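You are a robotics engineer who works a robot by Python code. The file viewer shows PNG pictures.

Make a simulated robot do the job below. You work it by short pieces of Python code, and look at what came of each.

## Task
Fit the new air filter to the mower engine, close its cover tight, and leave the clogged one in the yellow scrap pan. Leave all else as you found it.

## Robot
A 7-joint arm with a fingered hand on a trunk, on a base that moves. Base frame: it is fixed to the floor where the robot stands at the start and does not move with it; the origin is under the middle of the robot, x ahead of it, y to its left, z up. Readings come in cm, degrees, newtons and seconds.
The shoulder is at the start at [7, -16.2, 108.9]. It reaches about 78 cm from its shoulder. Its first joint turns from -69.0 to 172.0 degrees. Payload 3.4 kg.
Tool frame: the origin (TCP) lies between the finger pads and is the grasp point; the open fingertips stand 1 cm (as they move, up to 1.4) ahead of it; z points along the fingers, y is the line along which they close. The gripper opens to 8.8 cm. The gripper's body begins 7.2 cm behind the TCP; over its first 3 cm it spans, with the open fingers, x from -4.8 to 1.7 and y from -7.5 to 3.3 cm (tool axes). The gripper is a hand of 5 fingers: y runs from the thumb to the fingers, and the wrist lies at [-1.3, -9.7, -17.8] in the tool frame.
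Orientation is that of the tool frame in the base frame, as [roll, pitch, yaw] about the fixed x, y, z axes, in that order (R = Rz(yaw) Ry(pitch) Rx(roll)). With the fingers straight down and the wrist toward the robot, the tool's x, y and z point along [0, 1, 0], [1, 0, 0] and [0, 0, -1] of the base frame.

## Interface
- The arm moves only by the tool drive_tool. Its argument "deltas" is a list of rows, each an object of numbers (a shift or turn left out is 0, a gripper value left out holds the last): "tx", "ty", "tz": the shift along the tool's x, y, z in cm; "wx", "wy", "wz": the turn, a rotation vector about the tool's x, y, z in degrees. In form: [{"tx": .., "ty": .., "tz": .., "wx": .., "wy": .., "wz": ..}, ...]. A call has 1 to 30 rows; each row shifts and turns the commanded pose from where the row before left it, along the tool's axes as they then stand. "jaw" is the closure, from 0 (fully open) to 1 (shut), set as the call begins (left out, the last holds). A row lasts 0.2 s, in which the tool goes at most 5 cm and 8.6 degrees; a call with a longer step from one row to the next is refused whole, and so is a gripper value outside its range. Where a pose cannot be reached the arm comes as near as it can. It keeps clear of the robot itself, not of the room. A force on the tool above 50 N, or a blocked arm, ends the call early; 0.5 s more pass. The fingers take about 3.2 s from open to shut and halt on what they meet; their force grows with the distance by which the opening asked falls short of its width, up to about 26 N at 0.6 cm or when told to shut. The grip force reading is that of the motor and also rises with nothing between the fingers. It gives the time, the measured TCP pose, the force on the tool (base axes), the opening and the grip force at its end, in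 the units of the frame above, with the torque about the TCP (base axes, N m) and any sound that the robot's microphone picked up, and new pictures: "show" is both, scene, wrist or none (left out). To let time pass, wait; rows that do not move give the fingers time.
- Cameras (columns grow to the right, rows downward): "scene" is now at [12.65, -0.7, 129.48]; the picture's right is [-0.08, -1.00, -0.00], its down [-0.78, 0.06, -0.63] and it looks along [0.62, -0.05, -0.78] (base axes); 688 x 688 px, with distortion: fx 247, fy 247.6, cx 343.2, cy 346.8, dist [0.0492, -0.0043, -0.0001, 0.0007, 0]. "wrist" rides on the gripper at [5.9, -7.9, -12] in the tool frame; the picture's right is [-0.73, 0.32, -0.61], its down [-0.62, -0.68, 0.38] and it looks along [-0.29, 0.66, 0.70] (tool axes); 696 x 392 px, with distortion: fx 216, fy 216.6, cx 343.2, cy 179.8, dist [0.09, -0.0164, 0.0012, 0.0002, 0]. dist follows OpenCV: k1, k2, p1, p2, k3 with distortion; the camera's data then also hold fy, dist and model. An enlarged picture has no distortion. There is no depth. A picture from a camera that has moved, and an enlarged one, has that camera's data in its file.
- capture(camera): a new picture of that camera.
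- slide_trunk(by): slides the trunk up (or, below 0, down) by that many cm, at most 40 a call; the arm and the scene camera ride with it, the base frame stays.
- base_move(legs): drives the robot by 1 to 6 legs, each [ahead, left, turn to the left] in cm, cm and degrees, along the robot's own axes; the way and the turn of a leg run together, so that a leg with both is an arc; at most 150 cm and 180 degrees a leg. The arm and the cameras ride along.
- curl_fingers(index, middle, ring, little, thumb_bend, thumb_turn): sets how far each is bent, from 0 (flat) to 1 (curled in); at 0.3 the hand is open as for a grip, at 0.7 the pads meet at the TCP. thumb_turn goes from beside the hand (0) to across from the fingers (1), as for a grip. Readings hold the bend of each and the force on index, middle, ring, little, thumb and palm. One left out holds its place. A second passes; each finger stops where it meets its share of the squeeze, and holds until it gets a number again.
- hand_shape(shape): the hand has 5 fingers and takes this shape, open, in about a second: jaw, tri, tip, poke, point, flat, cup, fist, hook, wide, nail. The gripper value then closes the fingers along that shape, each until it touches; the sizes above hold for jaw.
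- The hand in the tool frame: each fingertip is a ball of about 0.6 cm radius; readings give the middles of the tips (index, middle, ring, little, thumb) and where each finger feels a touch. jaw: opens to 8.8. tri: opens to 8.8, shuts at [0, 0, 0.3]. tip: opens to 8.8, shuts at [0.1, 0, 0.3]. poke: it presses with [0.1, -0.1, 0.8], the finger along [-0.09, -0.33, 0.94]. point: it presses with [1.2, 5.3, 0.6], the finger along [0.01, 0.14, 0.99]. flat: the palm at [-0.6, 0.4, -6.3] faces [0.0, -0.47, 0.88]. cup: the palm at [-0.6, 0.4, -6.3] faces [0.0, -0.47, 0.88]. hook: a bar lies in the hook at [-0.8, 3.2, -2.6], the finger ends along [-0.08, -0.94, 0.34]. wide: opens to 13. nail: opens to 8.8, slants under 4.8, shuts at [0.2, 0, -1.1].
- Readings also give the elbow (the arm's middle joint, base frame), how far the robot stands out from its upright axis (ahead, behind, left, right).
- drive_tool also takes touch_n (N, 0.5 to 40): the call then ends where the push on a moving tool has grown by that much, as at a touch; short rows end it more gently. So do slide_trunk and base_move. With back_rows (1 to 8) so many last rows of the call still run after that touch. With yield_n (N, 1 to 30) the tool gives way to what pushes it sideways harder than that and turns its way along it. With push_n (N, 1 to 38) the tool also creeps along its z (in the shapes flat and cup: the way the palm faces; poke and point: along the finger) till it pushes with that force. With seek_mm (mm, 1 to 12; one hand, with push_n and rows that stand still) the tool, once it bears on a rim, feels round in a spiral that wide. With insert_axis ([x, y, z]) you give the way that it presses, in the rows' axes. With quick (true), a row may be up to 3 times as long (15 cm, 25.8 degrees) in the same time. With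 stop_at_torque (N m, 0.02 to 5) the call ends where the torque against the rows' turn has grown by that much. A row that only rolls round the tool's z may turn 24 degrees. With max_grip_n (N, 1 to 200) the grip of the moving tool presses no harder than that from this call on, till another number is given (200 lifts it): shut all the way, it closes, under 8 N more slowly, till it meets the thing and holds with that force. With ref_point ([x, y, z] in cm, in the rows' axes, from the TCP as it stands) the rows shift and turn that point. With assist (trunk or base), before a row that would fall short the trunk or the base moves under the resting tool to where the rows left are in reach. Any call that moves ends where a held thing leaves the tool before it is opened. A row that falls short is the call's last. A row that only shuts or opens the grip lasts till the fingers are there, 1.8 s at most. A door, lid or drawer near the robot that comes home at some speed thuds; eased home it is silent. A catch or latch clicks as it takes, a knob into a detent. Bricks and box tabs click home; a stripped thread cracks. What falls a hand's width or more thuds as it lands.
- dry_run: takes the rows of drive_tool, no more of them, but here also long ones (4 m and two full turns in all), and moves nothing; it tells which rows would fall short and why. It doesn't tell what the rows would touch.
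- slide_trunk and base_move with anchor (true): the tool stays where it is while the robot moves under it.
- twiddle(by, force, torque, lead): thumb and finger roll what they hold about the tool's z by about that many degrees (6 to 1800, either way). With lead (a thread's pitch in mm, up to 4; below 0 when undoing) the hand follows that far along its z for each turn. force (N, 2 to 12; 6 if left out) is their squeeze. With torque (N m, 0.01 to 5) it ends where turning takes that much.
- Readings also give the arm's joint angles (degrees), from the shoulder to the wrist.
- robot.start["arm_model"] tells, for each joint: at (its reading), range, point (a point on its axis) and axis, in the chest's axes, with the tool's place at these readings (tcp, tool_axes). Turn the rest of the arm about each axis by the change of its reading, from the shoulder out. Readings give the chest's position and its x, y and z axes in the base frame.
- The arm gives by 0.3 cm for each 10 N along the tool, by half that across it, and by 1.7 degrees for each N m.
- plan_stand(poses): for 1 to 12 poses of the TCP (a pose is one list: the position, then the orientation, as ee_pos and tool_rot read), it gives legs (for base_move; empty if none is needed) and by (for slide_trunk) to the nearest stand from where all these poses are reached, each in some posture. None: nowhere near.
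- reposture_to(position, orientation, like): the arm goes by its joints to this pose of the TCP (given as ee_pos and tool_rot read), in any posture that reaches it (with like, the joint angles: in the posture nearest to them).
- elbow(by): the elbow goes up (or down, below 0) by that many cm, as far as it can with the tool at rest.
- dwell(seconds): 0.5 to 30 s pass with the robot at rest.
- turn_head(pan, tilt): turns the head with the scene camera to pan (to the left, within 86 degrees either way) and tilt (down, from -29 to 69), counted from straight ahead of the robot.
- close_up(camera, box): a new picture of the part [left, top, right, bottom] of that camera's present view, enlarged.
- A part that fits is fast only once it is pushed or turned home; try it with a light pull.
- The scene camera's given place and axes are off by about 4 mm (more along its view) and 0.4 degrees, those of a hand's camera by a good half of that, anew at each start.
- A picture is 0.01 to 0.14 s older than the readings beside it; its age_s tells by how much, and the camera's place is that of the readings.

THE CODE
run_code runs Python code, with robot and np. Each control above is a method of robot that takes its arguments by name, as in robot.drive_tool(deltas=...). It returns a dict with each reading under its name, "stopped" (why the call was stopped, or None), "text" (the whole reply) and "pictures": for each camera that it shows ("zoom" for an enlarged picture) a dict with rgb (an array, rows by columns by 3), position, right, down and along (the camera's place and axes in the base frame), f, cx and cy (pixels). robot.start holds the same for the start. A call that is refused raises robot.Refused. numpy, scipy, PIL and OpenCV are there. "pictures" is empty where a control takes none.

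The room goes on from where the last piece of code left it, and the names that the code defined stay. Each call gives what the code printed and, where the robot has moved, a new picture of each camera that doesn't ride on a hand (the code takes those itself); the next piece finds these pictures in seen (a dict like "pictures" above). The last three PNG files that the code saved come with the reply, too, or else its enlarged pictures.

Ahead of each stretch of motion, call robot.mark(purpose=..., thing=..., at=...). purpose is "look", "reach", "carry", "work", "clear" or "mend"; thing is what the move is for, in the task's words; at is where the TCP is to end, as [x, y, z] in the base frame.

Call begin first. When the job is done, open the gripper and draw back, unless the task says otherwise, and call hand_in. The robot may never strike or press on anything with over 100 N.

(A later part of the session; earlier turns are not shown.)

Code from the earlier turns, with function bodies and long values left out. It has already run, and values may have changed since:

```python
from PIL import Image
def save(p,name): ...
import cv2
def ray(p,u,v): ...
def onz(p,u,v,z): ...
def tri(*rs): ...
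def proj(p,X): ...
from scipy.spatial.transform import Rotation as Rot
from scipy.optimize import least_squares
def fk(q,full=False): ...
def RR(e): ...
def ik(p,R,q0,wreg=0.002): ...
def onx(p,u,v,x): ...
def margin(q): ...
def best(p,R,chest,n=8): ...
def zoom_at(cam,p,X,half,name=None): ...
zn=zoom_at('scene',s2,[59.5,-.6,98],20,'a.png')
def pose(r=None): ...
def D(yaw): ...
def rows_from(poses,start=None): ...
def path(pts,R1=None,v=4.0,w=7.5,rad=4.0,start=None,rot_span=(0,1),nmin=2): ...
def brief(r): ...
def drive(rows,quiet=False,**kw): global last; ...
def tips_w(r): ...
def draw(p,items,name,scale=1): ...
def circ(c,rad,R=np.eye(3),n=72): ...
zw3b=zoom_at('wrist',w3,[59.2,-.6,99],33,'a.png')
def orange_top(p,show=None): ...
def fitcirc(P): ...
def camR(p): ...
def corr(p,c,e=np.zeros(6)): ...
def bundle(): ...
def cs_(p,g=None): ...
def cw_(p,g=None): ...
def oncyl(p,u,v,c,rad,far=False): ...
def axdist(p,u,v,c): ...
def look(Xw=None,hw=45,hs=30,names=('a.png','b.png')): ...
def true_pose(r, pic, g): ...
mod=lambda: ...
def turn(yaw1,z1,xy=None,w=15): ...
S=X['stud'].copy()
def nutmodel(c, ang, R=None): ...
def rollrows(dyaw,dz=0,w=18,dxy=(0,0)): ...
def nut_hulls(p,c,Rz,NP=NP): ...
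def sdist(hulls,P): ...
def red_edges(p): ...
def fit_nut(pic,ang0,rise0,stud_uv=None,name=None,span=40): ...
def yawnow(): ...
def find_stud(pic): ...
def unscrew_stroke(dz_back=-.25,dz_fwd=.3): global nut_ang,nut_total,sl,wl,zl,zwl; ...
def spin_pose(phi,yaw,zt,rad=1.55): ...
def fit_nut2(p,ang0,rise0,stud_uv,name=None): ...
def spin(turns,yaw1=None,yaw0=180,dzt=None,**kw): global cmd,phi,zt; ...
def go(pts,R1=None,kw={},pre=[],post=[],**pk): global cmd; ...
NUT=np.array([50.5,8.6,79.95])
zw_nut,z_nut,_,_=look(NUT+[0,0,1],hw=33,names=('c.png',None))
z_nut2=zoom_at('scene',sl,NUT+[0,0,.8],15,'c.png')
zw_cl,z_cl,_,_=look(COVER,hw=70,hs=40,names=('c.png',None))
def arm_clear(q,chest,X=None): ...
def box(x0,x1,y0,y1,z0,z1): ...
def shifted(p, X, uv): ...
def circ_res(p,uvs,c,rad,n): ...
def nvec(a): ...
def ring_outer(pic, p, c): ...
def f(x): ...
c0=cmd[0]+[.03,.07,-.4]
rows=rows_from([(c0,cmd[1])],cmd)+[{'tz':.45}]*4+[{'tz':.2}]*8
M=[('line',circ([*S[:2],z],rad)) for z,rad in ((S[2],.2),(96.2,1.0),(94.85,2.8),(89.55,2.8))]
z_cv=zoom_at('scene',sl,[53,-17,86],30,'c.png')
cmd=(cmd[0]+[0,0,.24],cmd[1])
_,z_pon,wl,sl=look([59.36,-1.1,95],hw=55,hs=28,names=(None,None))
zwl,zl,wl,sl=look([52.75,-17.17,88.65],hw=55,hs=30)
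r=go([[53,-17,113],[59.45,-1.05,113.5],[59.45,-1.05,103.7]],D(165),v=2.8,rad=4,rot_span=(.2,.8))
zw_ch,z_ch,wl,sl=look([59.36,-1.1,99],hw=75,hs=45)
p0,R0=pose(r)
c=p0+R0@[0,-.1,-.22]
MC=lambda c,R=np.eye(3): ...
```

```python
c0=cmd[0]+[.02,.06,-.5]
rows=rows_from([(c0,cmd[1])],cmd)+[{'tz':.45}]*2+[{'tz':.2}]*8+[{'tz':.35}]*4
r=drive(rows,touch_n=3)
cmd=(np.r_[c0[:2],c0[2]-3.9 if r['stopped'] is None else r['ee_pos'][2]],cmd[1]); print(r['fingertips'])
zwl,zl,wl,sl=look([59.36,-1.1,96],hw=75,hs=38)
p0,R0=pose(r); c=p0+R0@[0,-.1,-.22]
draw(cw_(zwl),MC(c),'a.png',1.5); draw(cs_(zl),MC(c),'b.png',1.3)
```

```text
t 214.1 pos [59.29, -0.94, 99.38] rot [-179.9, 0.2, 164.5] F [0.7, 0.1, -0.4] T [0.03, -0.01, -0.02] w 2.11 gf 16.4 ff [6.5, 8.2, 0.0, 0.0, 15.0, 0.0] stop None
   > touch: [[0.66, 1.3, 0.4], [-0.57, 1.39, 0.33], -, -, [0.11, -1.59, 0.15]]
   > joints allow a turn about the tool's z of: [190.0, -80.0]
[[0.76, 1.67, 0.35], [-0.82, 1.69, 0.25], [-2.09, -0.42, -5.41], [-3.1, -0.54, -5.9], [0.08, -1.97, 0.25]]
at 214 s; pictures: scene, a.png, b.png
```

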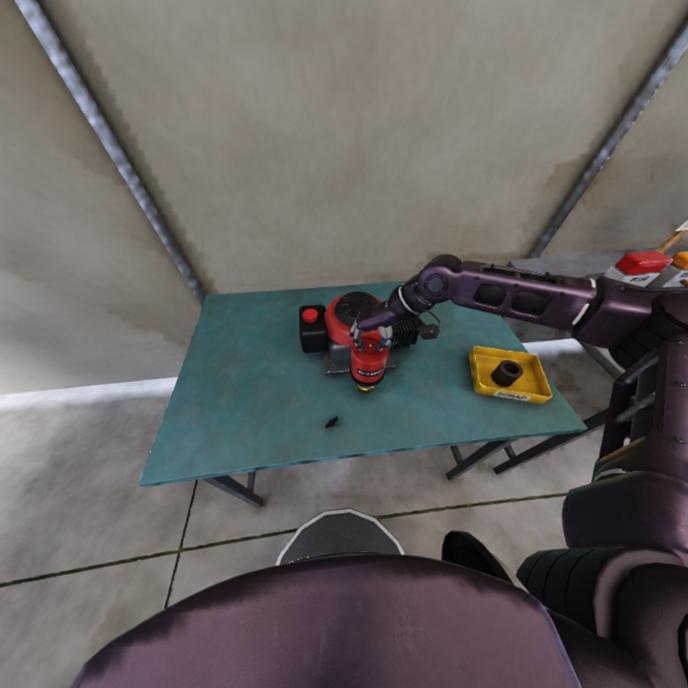

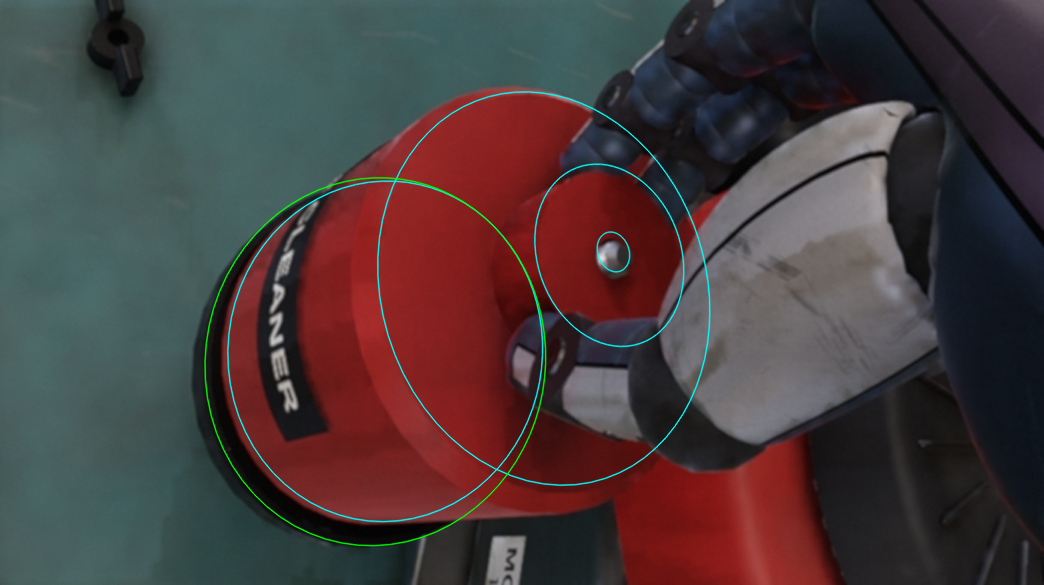

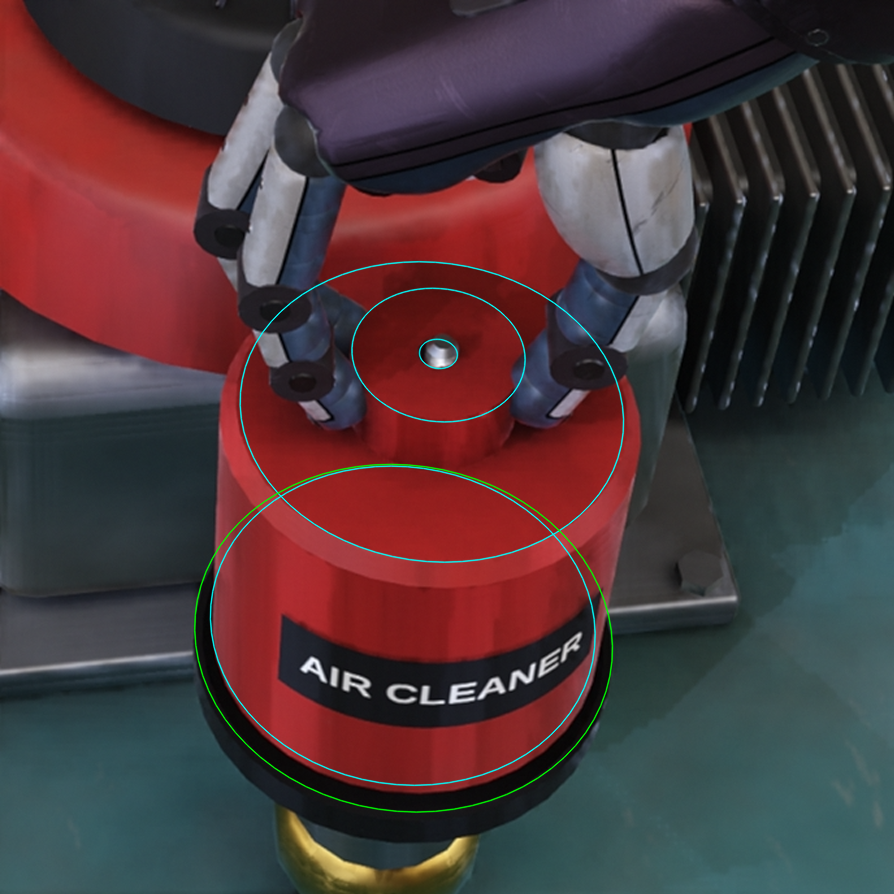

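```python
c0=cmd[0]+[.05,-.03,-.2]
rows=rows_from([(c0,cmd[1])],cmd)+[{'tz':.2}]*8
r=drive(rows,touch_n=6)
cmd=(np.r_[c0[:2],c0[2]-1.6 if r['stopped'] is None else r['ee_pos'][2]],cmd[1]); print(r['fingertips'])
zwl,zl,wl,sl=look([59.36,-1.1,95],hw=75,hs=38)
c=S-[0,0,1.55]
draw(cw_(zwl),MC(c)+[('line',circ(S,.2))],'a.png',1.5); draw(cs_(zl),MC(c)+[('line',circ(S,.2))],'b.png',1.3)
z_nut3=zoom_at('scene',sl,NUT+[0,0,.8],15)
p=cw_(zw_nut); hc=onz(p,339,208,80.85); a=onz(p,281,90,81.75); b=onz(p,453,294,81.75); print(hc,a,b,np.degrees(np.arctan2(*(a-b)[1::-1])))
draw(cs_(z_nut3),nutmodel([*hc[:2],79.95],np.degrees(np.arctan2(*(a-b)[1::-1]))),'c.png')
```

```text
t 216.6 pos [59.38, -1.04, 98.21] rot [-179.8, 0.2, 164.5] F [0.1, -0.3, 1.4] T [0.0, 0.0, -0.05] w 2.2 gf 16.3 ff [7.3, 10.8, 0.0, 0.1, 15.8, 0.0] stop stopped in row 9: the force on the tool changed by as much as was asked; the commanded pose now lies on the row's line, as far along as the tool got
   > touch: [[0.5, 1.34, 0.31], [-0.44, 1.44, 0.28], -, -, [-0.03, -1.67, 0.22]]
   > joints allow a turn about the tool's z of: [190.0, -80.0]
   > stopped in row 9: the force on the tool changed by as much as was asked; the commanded pose now lies on the row's line, as far along as the tool got
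[[0.68, 1.65, 0.28], [-0.76, 1.63, 0.28], [-2.09, -0.42, -5.41], [-3.1, -0.54, -5.9], [-0.08, -2.03, 0.19]]
[50.46  8.53 80.85] [49.34 10.02 81.75] [51.42  7.06 81.75] 125.09438727242552
at 217 s; pictures: scene, a.png, b.png, c.png
```

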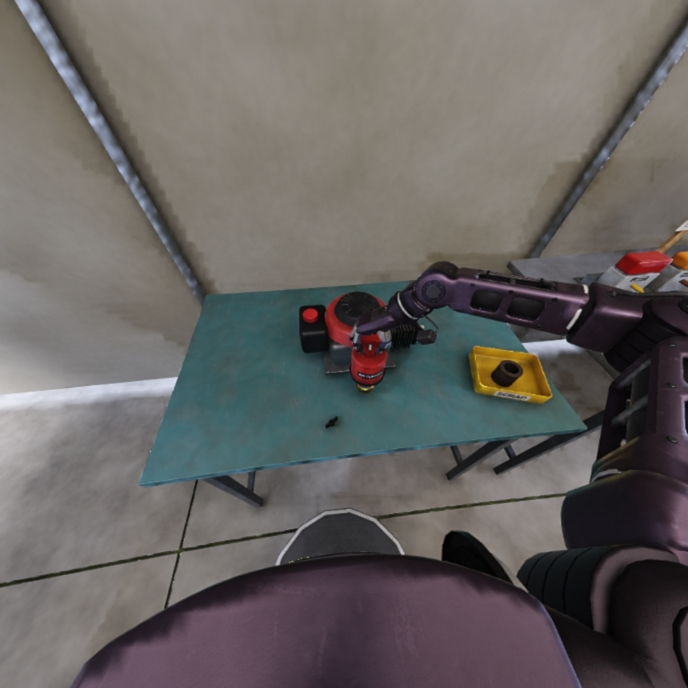

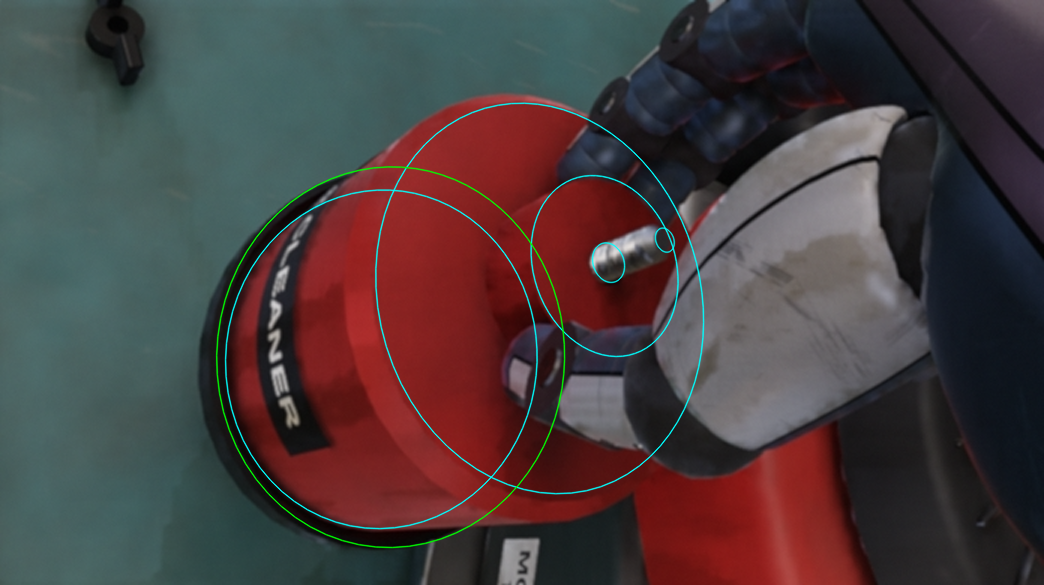

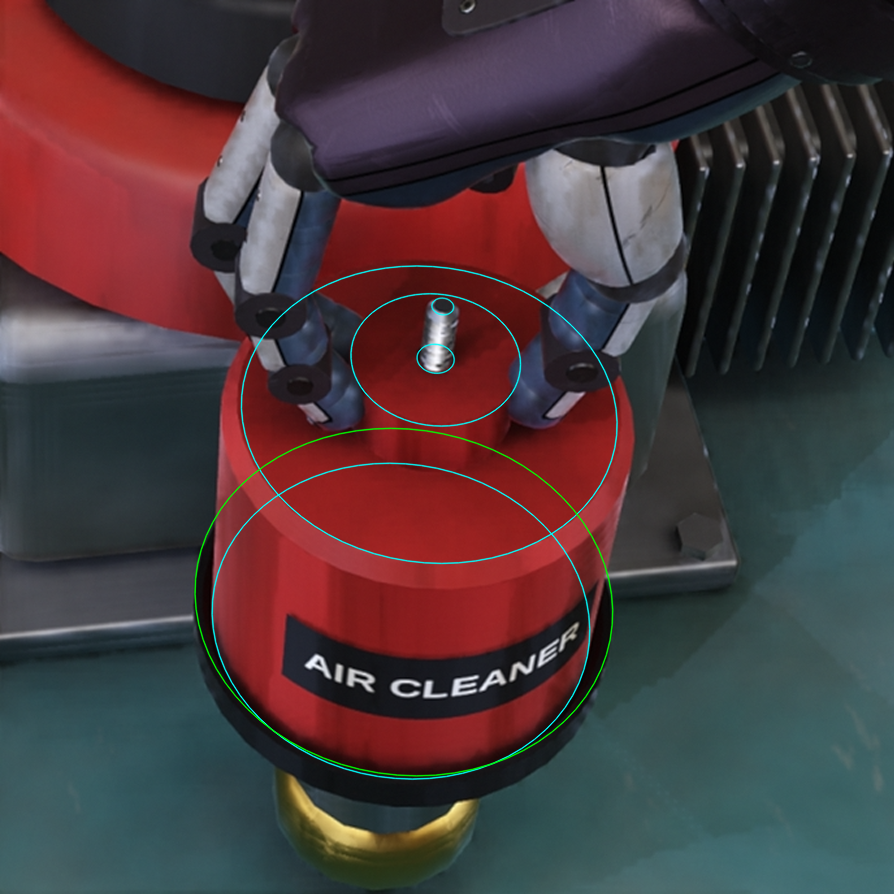

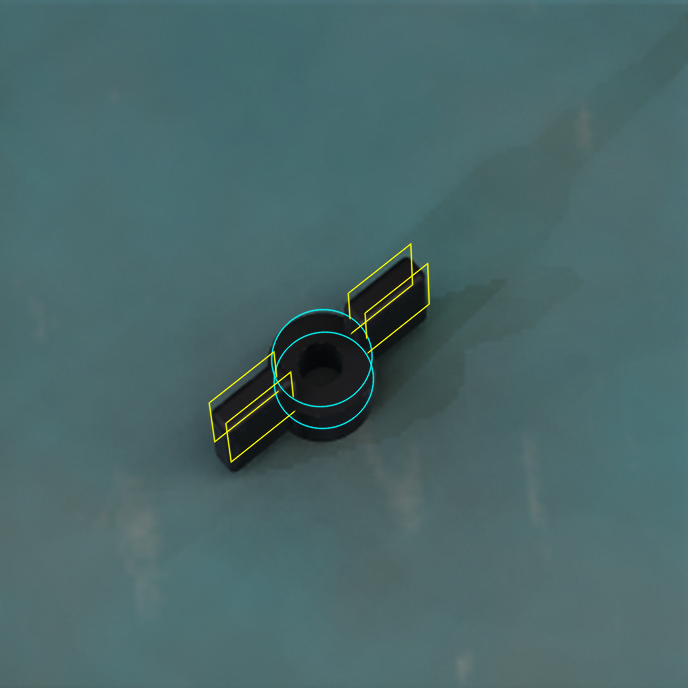

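```python
robot.mark(purpose='clear',thing='air filter cover',at=[59.4,-1.05,102])
cmd=(cmd[0]+[0,0,.24],cmd[1])
r=go([[59.45,-1.05,102]],v=1.4,pre=[{'tz':-.12}]*2,kw=dict(jaw=.46))
assert r['grip_width']>4
robot.mark(purpose='reach',thing='wing nut of the air filter cover',at=[50.4,8.53,81.1])
r=go([[57,1.5,103.5],[50.45,8.5,100],[50.45,8.5,83.2]],D(127),v=3,rad=5,rot_span=(0,.7),kw=dict(jaw=.64))
print(r['fingertips'])
zwl,zl,wl,sl=look([50.4,8.53,81],hw=33,hs=25)
draw(cw_(zwl),nutmodel([50.42,8.53,79.95],126),'c.png')
```

```text
t 218.1 pos [59.34, -1.1, 101.8] rot [-179.9, 0.2, 164.5] F [-0.5, -0.1, 0.4] T [0.02, -0.02, 0.04] w 4.76 gf 0.0 ff [0.0, 0.0, 0.0, 0.0, 0.1, 0.0] stop None
   > joints allow a turn about the tool's z of: [180.0, -80.0]
t 221.1 pos [50.42, 8.58, 83.23] rot [179.9, -0.1, 126.9] F [0.4, 0.6, -0.6] T [0.01, -0.03, -0.01] w 2.95 gf 0.0 ff [0.0, 0.0, 0.0, 0.0, 0.1, 0.1] stop None
   > joints allow a turn about the tool's z of: [20.0, -50.0]
[[0.66, 2.2, 0.36], [-0.82, 2.16, 0.33], [-2.08, -0.6, -4.58], [-3.07, -0.7, -5.2], [0.08, -2.17, 0.32]]
at 221 s; pictures: scene, a.png, b.png, c.png
```

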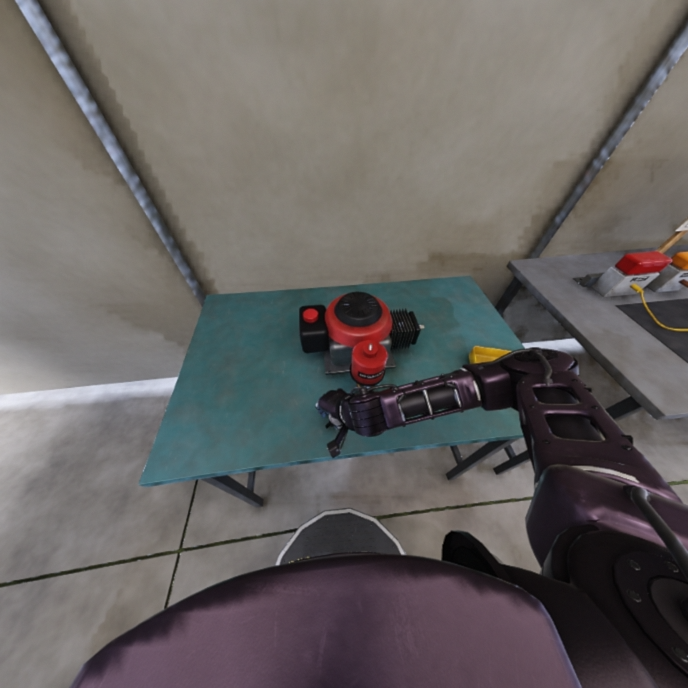

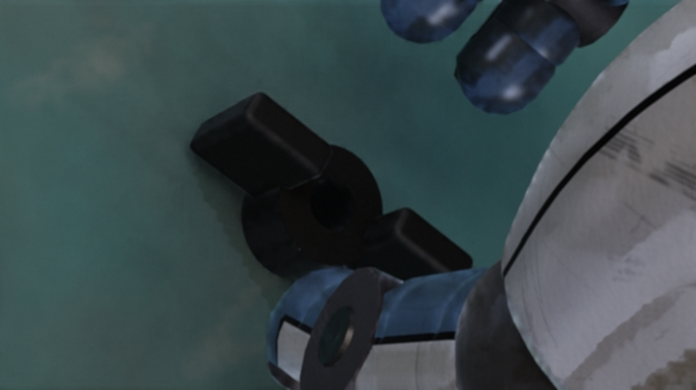

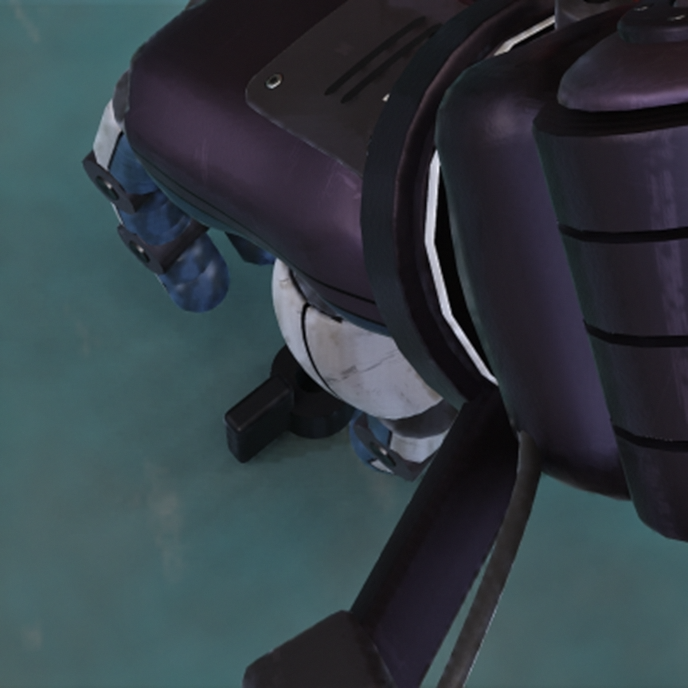

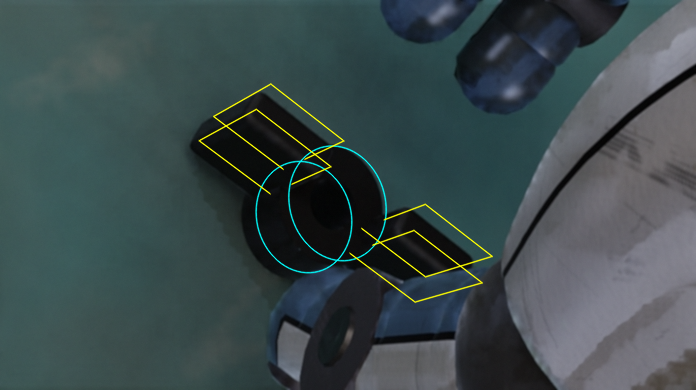

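```python
r=go([[50.38,8.45,81.17]],v=.5,kw=dict(touch_n=2))
if r['ee_pos'][2]<81.03 or max(r['finger forces'])>.6:
    r=drive([{'tz':-.1},{}],jaw=1,max_grip_n=10); cmd=(cmd[0]+[0,0,.1],cmd[1])
elif r['ee_pos'][2]>81.2:
    r=drive([{'tz':.1},{}],jaw=1,max_grip_n=10); cmd=(cmd[0]-[0,0,.1],cmd[1])
else: r=drive([{},{}],jaw=1,max_grip_n=10)
if r['gripper_force']<7: r=drive([{}]*3)
print(r['fingertips'])
r_ng2=r; zw_ng2,zl,wl,sl=look(hw=45,hs=25)
```

```text
t 223.4 pos [50.27, 8.54, 80.97] rot [179.9, -0.2, 126.9] F [0.6, 0.0, 1.2] T [0.02, 0.04, 0.0] w 3.08 gf 0.0 ff [0.0, 0.2, 0.1, 0.0, 1.0, 0.0] stop stopped in row 7: the force on the tool changed by as much as was asked; the commanded pose now lies on the row's line, as far along as the tool got
   > touch: [-, -, -, -, [0.3, -2.6, 0.99]]
   > joints allow a turn about the tool's z of: [20.0, -50.0]
   > stopped in row 7: the force on the tool changed by as much as was asked; the commanded pose now lies on the row's line, as far along as the tool got
t 225.4 pos [50.2, 8.65, 81.19] rot [179.9, -0.2, 126.9] F [0.7, -0.2, -0.2] T [0.01, 0.0, 0.03] w 0.76 gf 7.3 ff [2.8, 4.8, 0.0, 0.0, 6.4, 0.0] stop None
   > touch: [[0.41, 0.72, 0.32], [-0.6, 0.79, 0.45], -, -, [-0.07, -0.67, 0.37]]
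   > joints allow a turn about the tool's z of: [20.0, -50.0]
[[0.81, 0.93, 0.28], [-0.69, 1.12, 0.35], [-2.14, -0.6, -5.16], [-3.05, -0.69, -5.64], [0.09, -1.06, 0.31]]
at 225 s; pictures: scene, a.png, b.png
```

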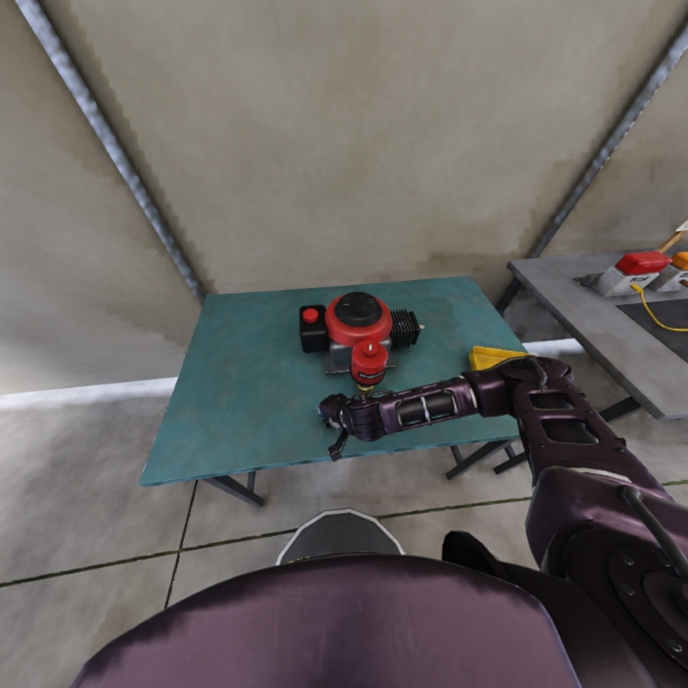

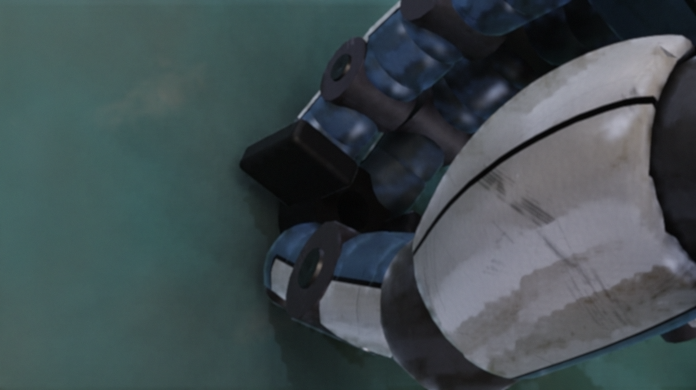

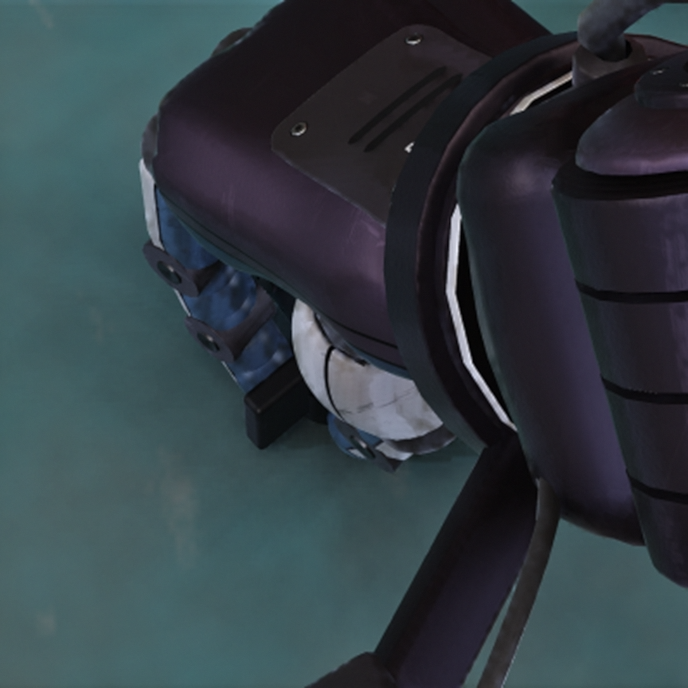

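```python
robot.mark(purpose='carry',thing='wing nut of the air filter cover',at=[59.36,-1.11,99.9])
cmd=(np.array([50.38,8.45,81.27]),D(127))
r=go([[50.5,8.5,104],[59.45,-1.15,105],[59.45,-1.15,102.2]],D(200),v=2.8,rad=5,rot_span=(.3,.95)); print(r['fingertips'])
r_nh2=r; zwl,zl,wl,sl=look([59.36,-1.11,100.5],hw=33,hs=20)
def bright(p,g=.55):
    q=dict(p); q['rgb']=(255*(p['rgb']/255.)**g).astype(np.uint8); return q
L=[('line',np.array([[*S[:2],z] for z in (97,104)]))]
draw(bright(cw_(zwl)),L,'a.png',1.5); draw(bright(cs_(zl)),L,'b.png',1.3)
```

```text
t 229.4 pos [59.31, -1.27, 102.06] rot [180.0, 0.2, -160.4] F [-1.2, 1.1, -0.4] T [0.02, 0.0, -0.02] w 0.66 gf 7.1 ff [2.5, 5.1, 0.0, 0.0, 6.3, 0.0] stop None
   > touch: [[0.41, 0.63, 0.37], [-0.56, 0.7, 0.26], -, -, [-0.12, -0.69, 0.26]]
   > joints allow a turn about the tool's z of: [220.0, -40.0]
[[0.75, 0.83, 0.31], [-0.74, 1.07, 0.32], [-2.16, -0.35, -5.54], [-3.12, -0.48, -5.98], [0.03, -1.13, 0.2]]
at 229 s; pictures: scene, a.png, b.png
```

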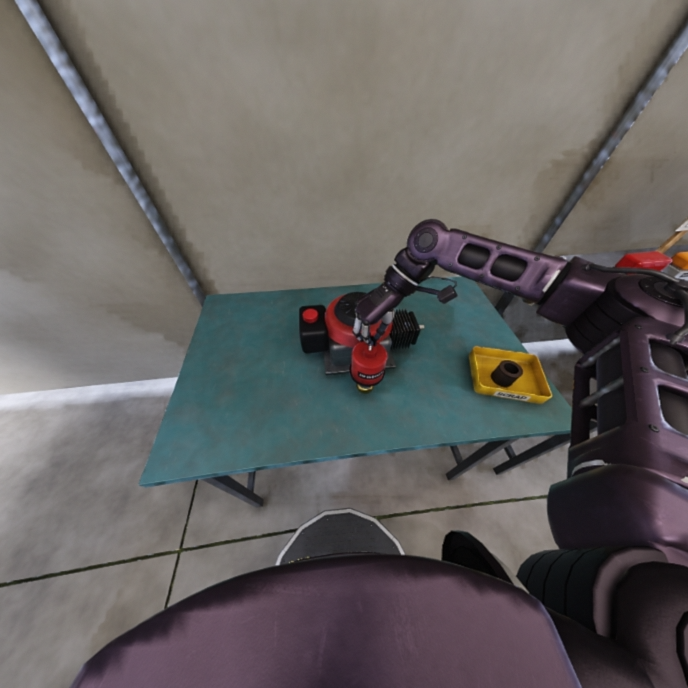

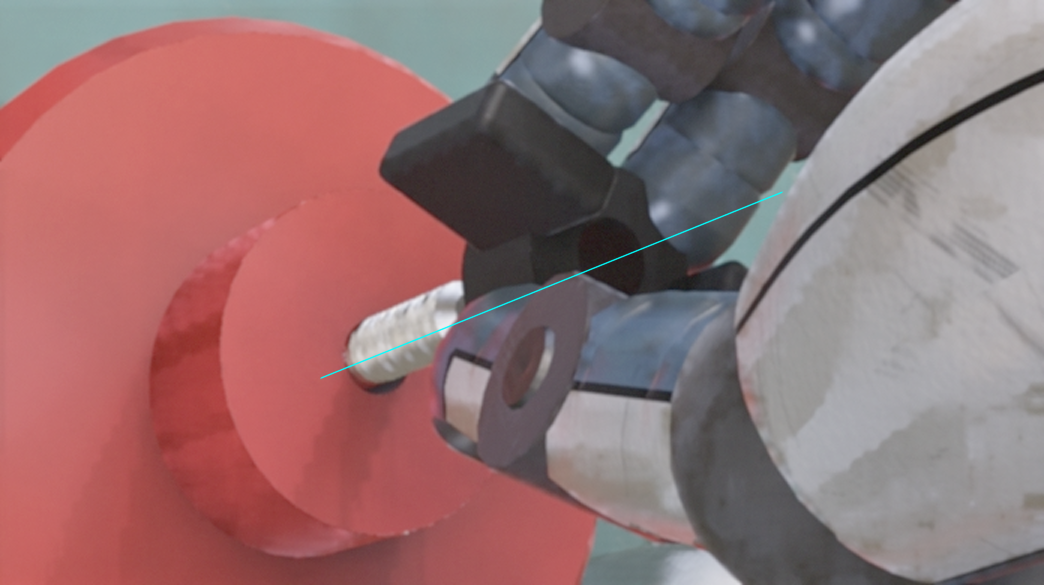

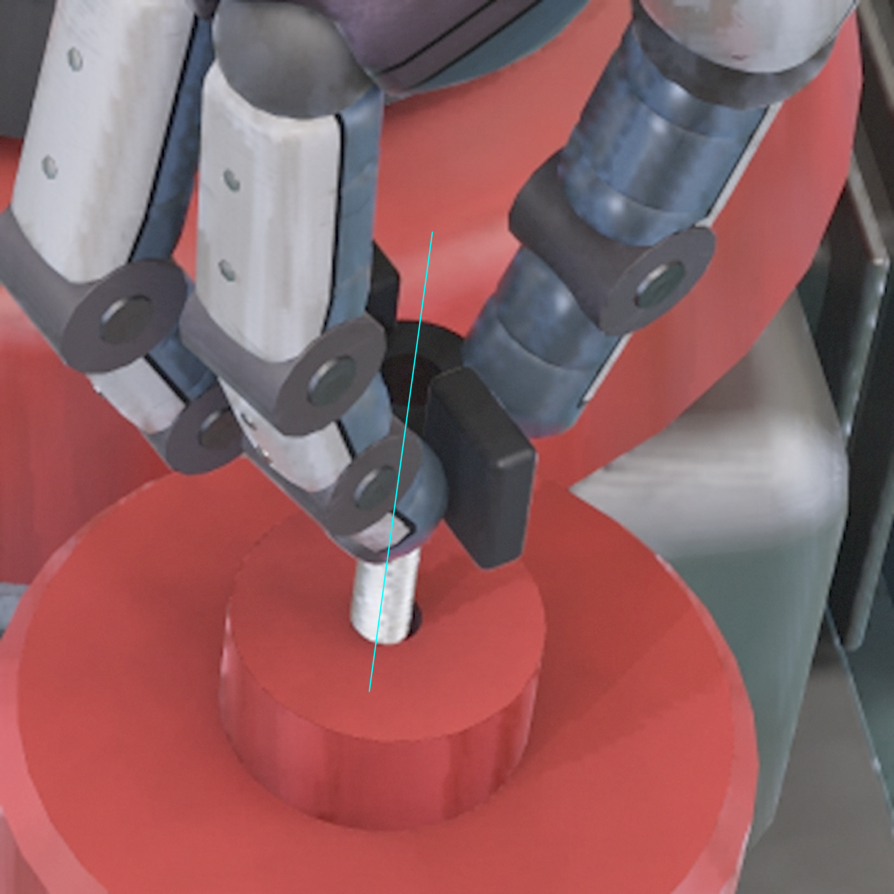

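```python
from scipy.spatial import ConvexHull
def hulls2(p,c,Rz,d):
    rh,hh,z0,z1,ri,ro,th=d
    hs=[np.r_[circ(c,rh,Rz,36),circ(c+Rz[:,2]*hh,rh,Rz,36)]]
    b=.08; sph=np.array([[np.cos(a)*np.cos(e),np.sin(a)*np.cos(e),np.sin(e)] for a in np.arange(8)*np.pi/4 for e in (-1.57,-.8,0,.8,1.57)])*b
    for s in (1,-1):
        cor=np.array([[s*x,y,z] for x in (ri+b,ro-b) for y in (th-b,b-th) for z in (z0+b,z1-b)])
        hs.append(c+(cor[:,None]+sph[None]).reshape(-1,3)@Rz.T)
    return [ConvexHull(proj(p,h)) for h in hs]
def green_sil(pic,seed):
    im=cv2.GaussianBlur(pic['rgb'].astype(np.float32),(0,0),1); m=(im[...,1]-im[...,0]<9).astype(np.uint8)
    n,lab=cv2.connectedComponents(m); m=(lab==lab[seed[1],seed[0]]).astype(np.uint8)
    return max(cv2.findContours(m,cv2.RETR_EXTERNAL,cv2.CHAIN_APPROX_NONE)[0],key=len)[::5,0].astype(float)
def near_edges(p,rise):
    P=red_edges(p); H=nut_hulls(p,S+[0,0,rise-1.58],Rot.from_euler('z',92,degrees=True).as_matrix()); return P[np.abs(sdist(H,P))<9][::4]
v1=shifted(cs_(zn,'s2'),S,(359,283)); v2=shifted(cw_(zw3b,'w3'),S,(406,208))
sets=[(cw_(zw_nut),green_sil(zw_nut,(300,240))),(cs_(z_nut2),green_sil(z_nut2,(320,430))),(v1,near_edges(v1,0)),(v2,near_edges(v2,0))]
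Rz=lambda a:Rot.from_euler('z',a,degrees=True).as_matrix()
def f(x):
    d=x[:7]; cs=[np.r_[x[7:9],79.95],np.r_[x[9:11],79.95],S-[0,0,x[12]],S-[0,0,x[12]]]; an=[x[11],x[11],x[13],x[13]]
    return np.concatenate([sdist(hulls2(p,c,Rz(a),d),P) for (p,P),c,a in zip(sets,cs,an)])
s=least_squares(f,[.8,.9,.25,1.8,.65,1.9,.2,50.46,8.53,50.35,8.53,126,1.58,92],loss='cauchy',f_scale=1.5); print(s.x,np.median(abs(s.fun))); ND=s.x[:7]; DEPTH0=s.x[12]
Pw=np.array([(380,170),(396,137),(445,108),(497,82),(510,88),(560,125),(610,163),(420,205),(460,237),(462,265),(464,300),(625,168),(643,183),(685,260),(720,264),(733,260),(745,268)])/1.5
Ps=np.array([(500,405),(535,450),(530,500),(522,555),(490,569),(465,545),(446,517),(404,321),(430,323),(460,337),(374,241),(399,274),(397,310)])/1.3
pw=shifted(cw_(zwl),np.r_[S[:2],99],proj(cw_(zwl),np.r_[S[:2],99])[0]+np.array([-4,-10])/1.5); ps_=shifted(cs_(zl),np.r_[S[:2],98.25],np.array([383,621])/1.3)
def RN(x): return Rot.from_rotvec(np.radians([x[4],x[5],0])).as_matrix()@Rz(x[3])
def f(x):
    R=RN(x); return np.r_[sdist(hulls2(pw,x[:3],R,ND),Pw),sdist(hulls2(ps_,x[:3]+ps_['down']*x[6],R,ND),Ps),proj(pw,x[:3]+R[:,2]*ND[1])[0]-np.array([611,255])/1.5,x[6]/.08]
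s=least_squares(f,[59.35,-1.15,100.8,200,0,0,0],loss='soft_l1',f_scale=2); print(s.x,abs(s.fun).mean()); xn=s.x
for p,nm,k in ((pw,'a.png',0),(ps_,'b.png',1)):
    im=np.ascontiguousarray(bright(p)['rgb'])
    for hl in hulls2(p,xn[:3]+k*xn[6]*p['down'],RN(xn),ND): cv2.polylines(im,[(hl.points[hl.vertices]*16).astype(np.int32)],True,(255,255,0),1,cv2.LINE_AA,4)
    Image.fromarray(im).save(nm)
```

```text
[  0.79   1.     0.19   1.78   0.62   1.87   0.24  50.37   8.49  50.3
   8.54 125.37   1.61  91.85] 0.7626426233558163
[ 59.44  -1.09 100.81 201.56  -0.45   1.23  -0.03] 0.7923447142994889
at 229 s; pictures: a.png, b.png
```

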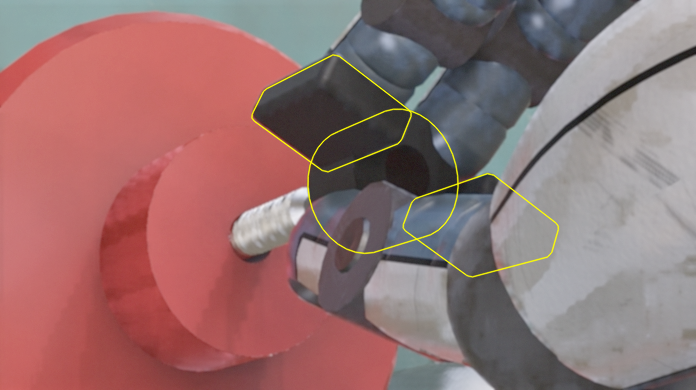

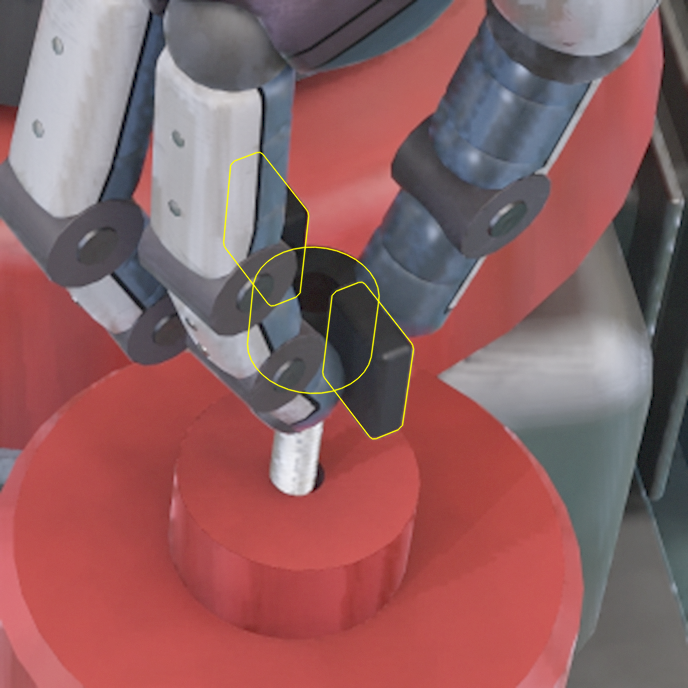

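```python
c0=cmd[0]+[-.06,-.03,-.2]
rows=rows_from([(c0,cmd[1])],cmd)+[{'tz':.18}]*14
r=drive(rows,touch_n=2.5)
cmd=(np.r_[c0[:2],c0[2]-2.52 if r['stopped'] is None else r['ee_pos'][2]],cmd[1]); print(r['fingertips'])
zwl,zl,wl,sl=look([59.36,-1.11,99.5],hw=33,hs=20)
draw(bright(cw_(zwl)),L,'a.png',1.5); draw(bright(cs_(zl)),L,'b.png',1.3)
```

```text
t 233.0 pos [59.2, -1.2, 99.82] rot [180.0, 0.2, -160.4] F [0.6, -0.9, 1.6] T [0.01, -0.02, 0.01] w 0.62 gf 8.5 ff [2.9, 6.1, 0.1, 0.1, 8.5, 0.0] stop stopped in row 15: the force on the tool changed by as much as was asked; the commanded pose now lies on the row's line, as far along as the tool got
   > touch: [[0.41, 0.54, 0.28], [-0.61, 0.65, 0.33], -, -, [-0.05, -0.77, 0.31]]
   > joints allow a turn about the tool's z of: [220.0, -50.0]
   > stopped in row 15: the force on the tool changed by as much as was asked; the commanded pose now lies on the row's line, as far along as the tool got
[[0.75, 0.83, 0.31], [-0.75, 0.98, 0.32], [-2.16, -0.35, -5.54], [-3.12, -0.48, -5.98], [0.18, -1.14, 0.36]]
at 233 s; pictures: scene, a.png, b.png
```

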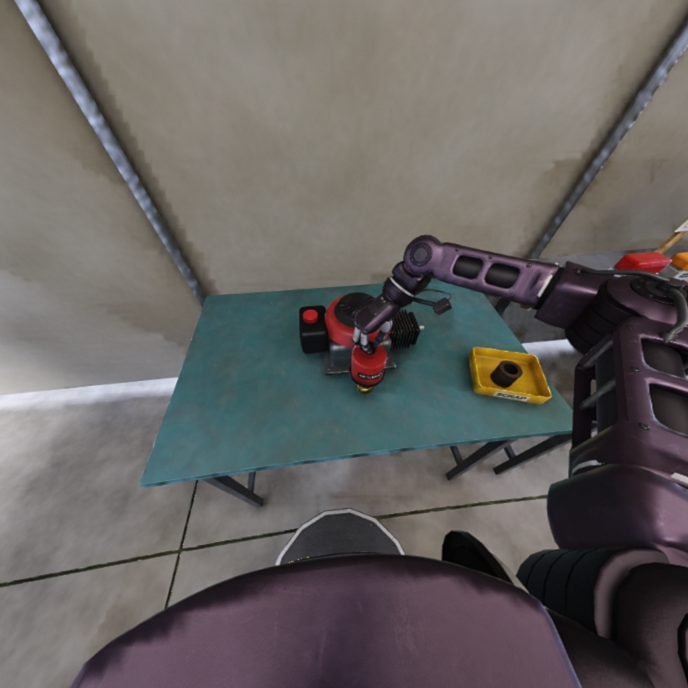

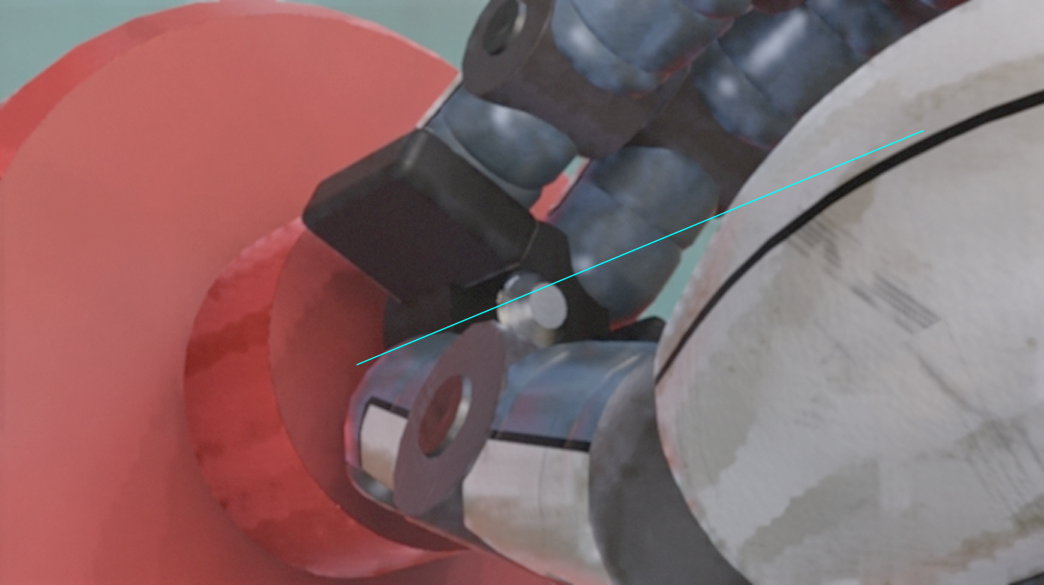

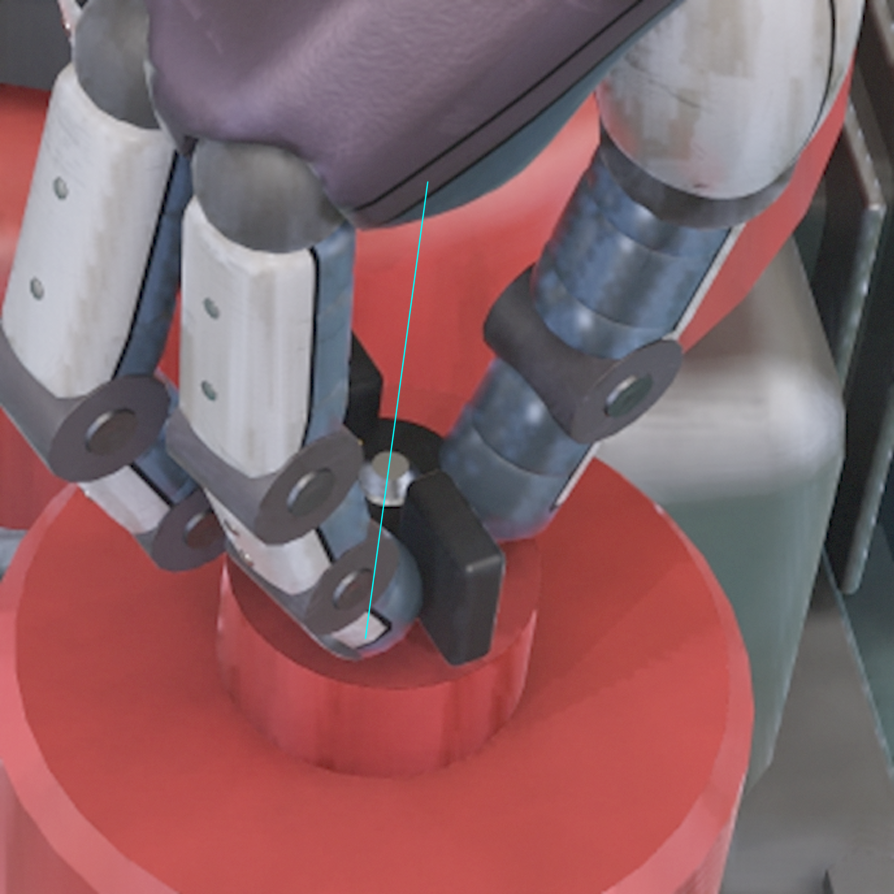

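```python
robot.mark(purpose='work',thing='wing nut of the air filter cover (screw on)',at=[59.36,-1.11,99.7])
rows=rollrows(-140,-.15,w=14,dxy=(.03,.03))
print(robot.dry_run(deltas=rows)['text'].split('\n')[0])
r=drive(rows,stop_at_torque=.25,max_grip_n=11); print(r['fingertips'],r['joint angles'])
cmd=(cmd[0]+[.03,.03,-.15],D(60)) if r['stopped'] is None else pose(r)
zwl,zl,wl,sl=look([59.36,-1.11,99.5],hw=45,hs=20)
draw(bright(cw_(zwl)),L,'a.png',1.5)
```

```text
every row is in reach
t 235.8 pos [59.19, -0.98, 99.66] rot [179.8, -0.4, 59.5] F [1.8, 4.7, 1.4] T [-0.01, -0.04, 0.06] w 0.74 gf 11.3 ff [7.9, 7.2, 0.1, 0.0, 10.8, 0.0] stop None
   > touch: [[0.54, 0.6, 0.28], [-0.54, 0.82, 0.43], -, -, [0.0, -0.66, 0.17]]
   > joints allow a turn about the tool's z of: [80.0, -70.0]
[[0.83, 0.98, 0.33], [-0.81, 1.09, 0.26], [-2.16, -0.35, -5.54], [-3.12, -0.48, -5.98], [-0.09, -0.98, 0.17]] [114.3, 27.6, -126.1, 124.8, 62.8, -80.3, 131.4]
at 236 s; pictures: scene, b.png, a.png
```

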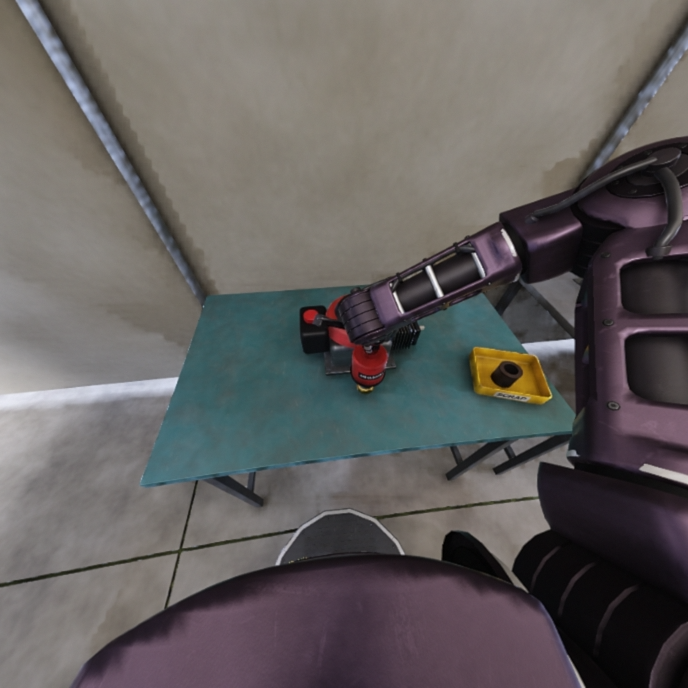

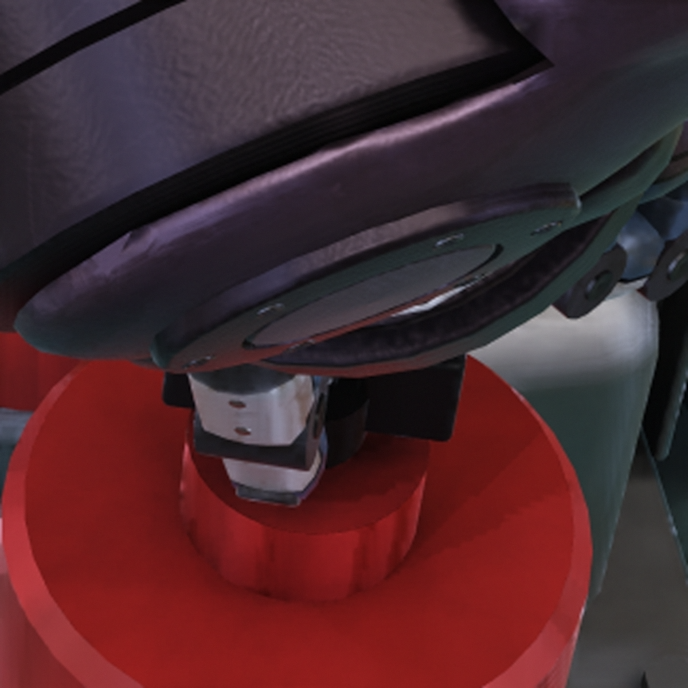

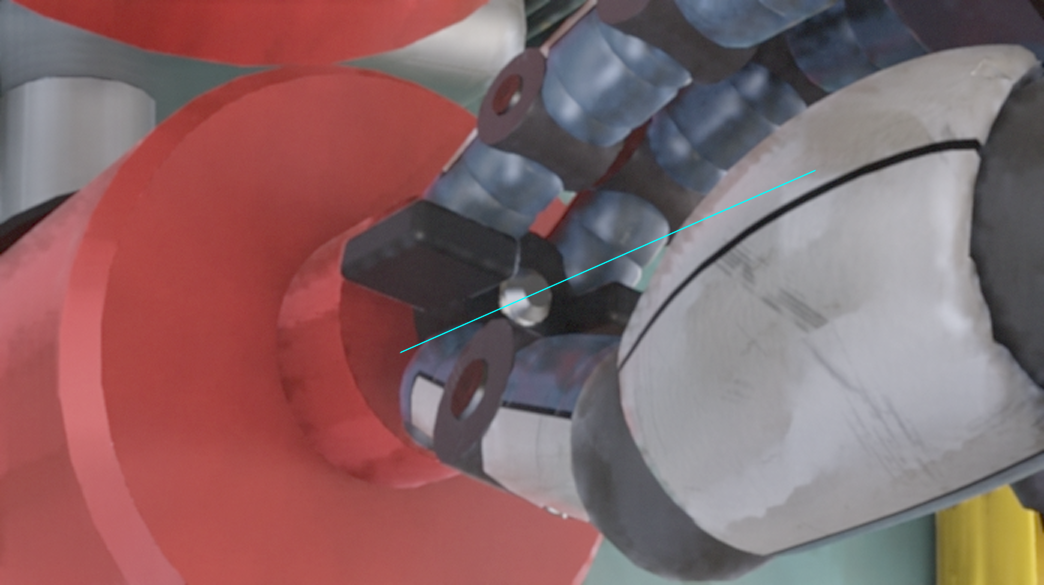

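```python
cmd=(np.array([59.3,-1.1,99.65]),D(59.6))
p1,R1=spin_pose(150,59.6,99.9)
ps=[(cmd[0]+(p1-cmd[0])*s,R1) for s in (.02,.08,.25,.5,.75,1)]
for k in range(1,25): ps.append(spin_pose(150-30*k,59.6+(165-59.6)*k/24,99.9-.17*k/24))
r=drive(rows_from(ps,cmd),jaw=.48); cmd=ps[-1]; phi=150.; zt=99.73
print(cmd[0],r['fingertips'])
zwl,zl,wl,sl=look(S)
print(proj(cw_(zwl),S),proj(cs_(zl),S))
```

```text
t 243.7 pos [58.67, 2.5, 100.0] rot [179.7, 0.0, 165.2] F [-0.1, -2.6, 0.3] T [0.0, 0.03, 0.01] w 5.14 gf 0.1 ff [0.1, 0.0, 0.0, 0.1, 1.9, 0.0] stop None
   > touch: [-, -, -, -, [0.18, -2.97, 0.25]]
   > joints allow a turn about the tool's z of: [10.0, -90.0]
[58.8   2.56 99.95] [[0.7, 2.87, 0.27], [-0.64, 2.91, 0.31], [-2.08, -0.65, -4.77], [-3.1, -0.74, -5.17], [0.28, -3.5, 0.29]]
[[345.18 204.78]] [[312.49 366.  ]]
at 244 s; pictures: scene, a.png, b.png
```

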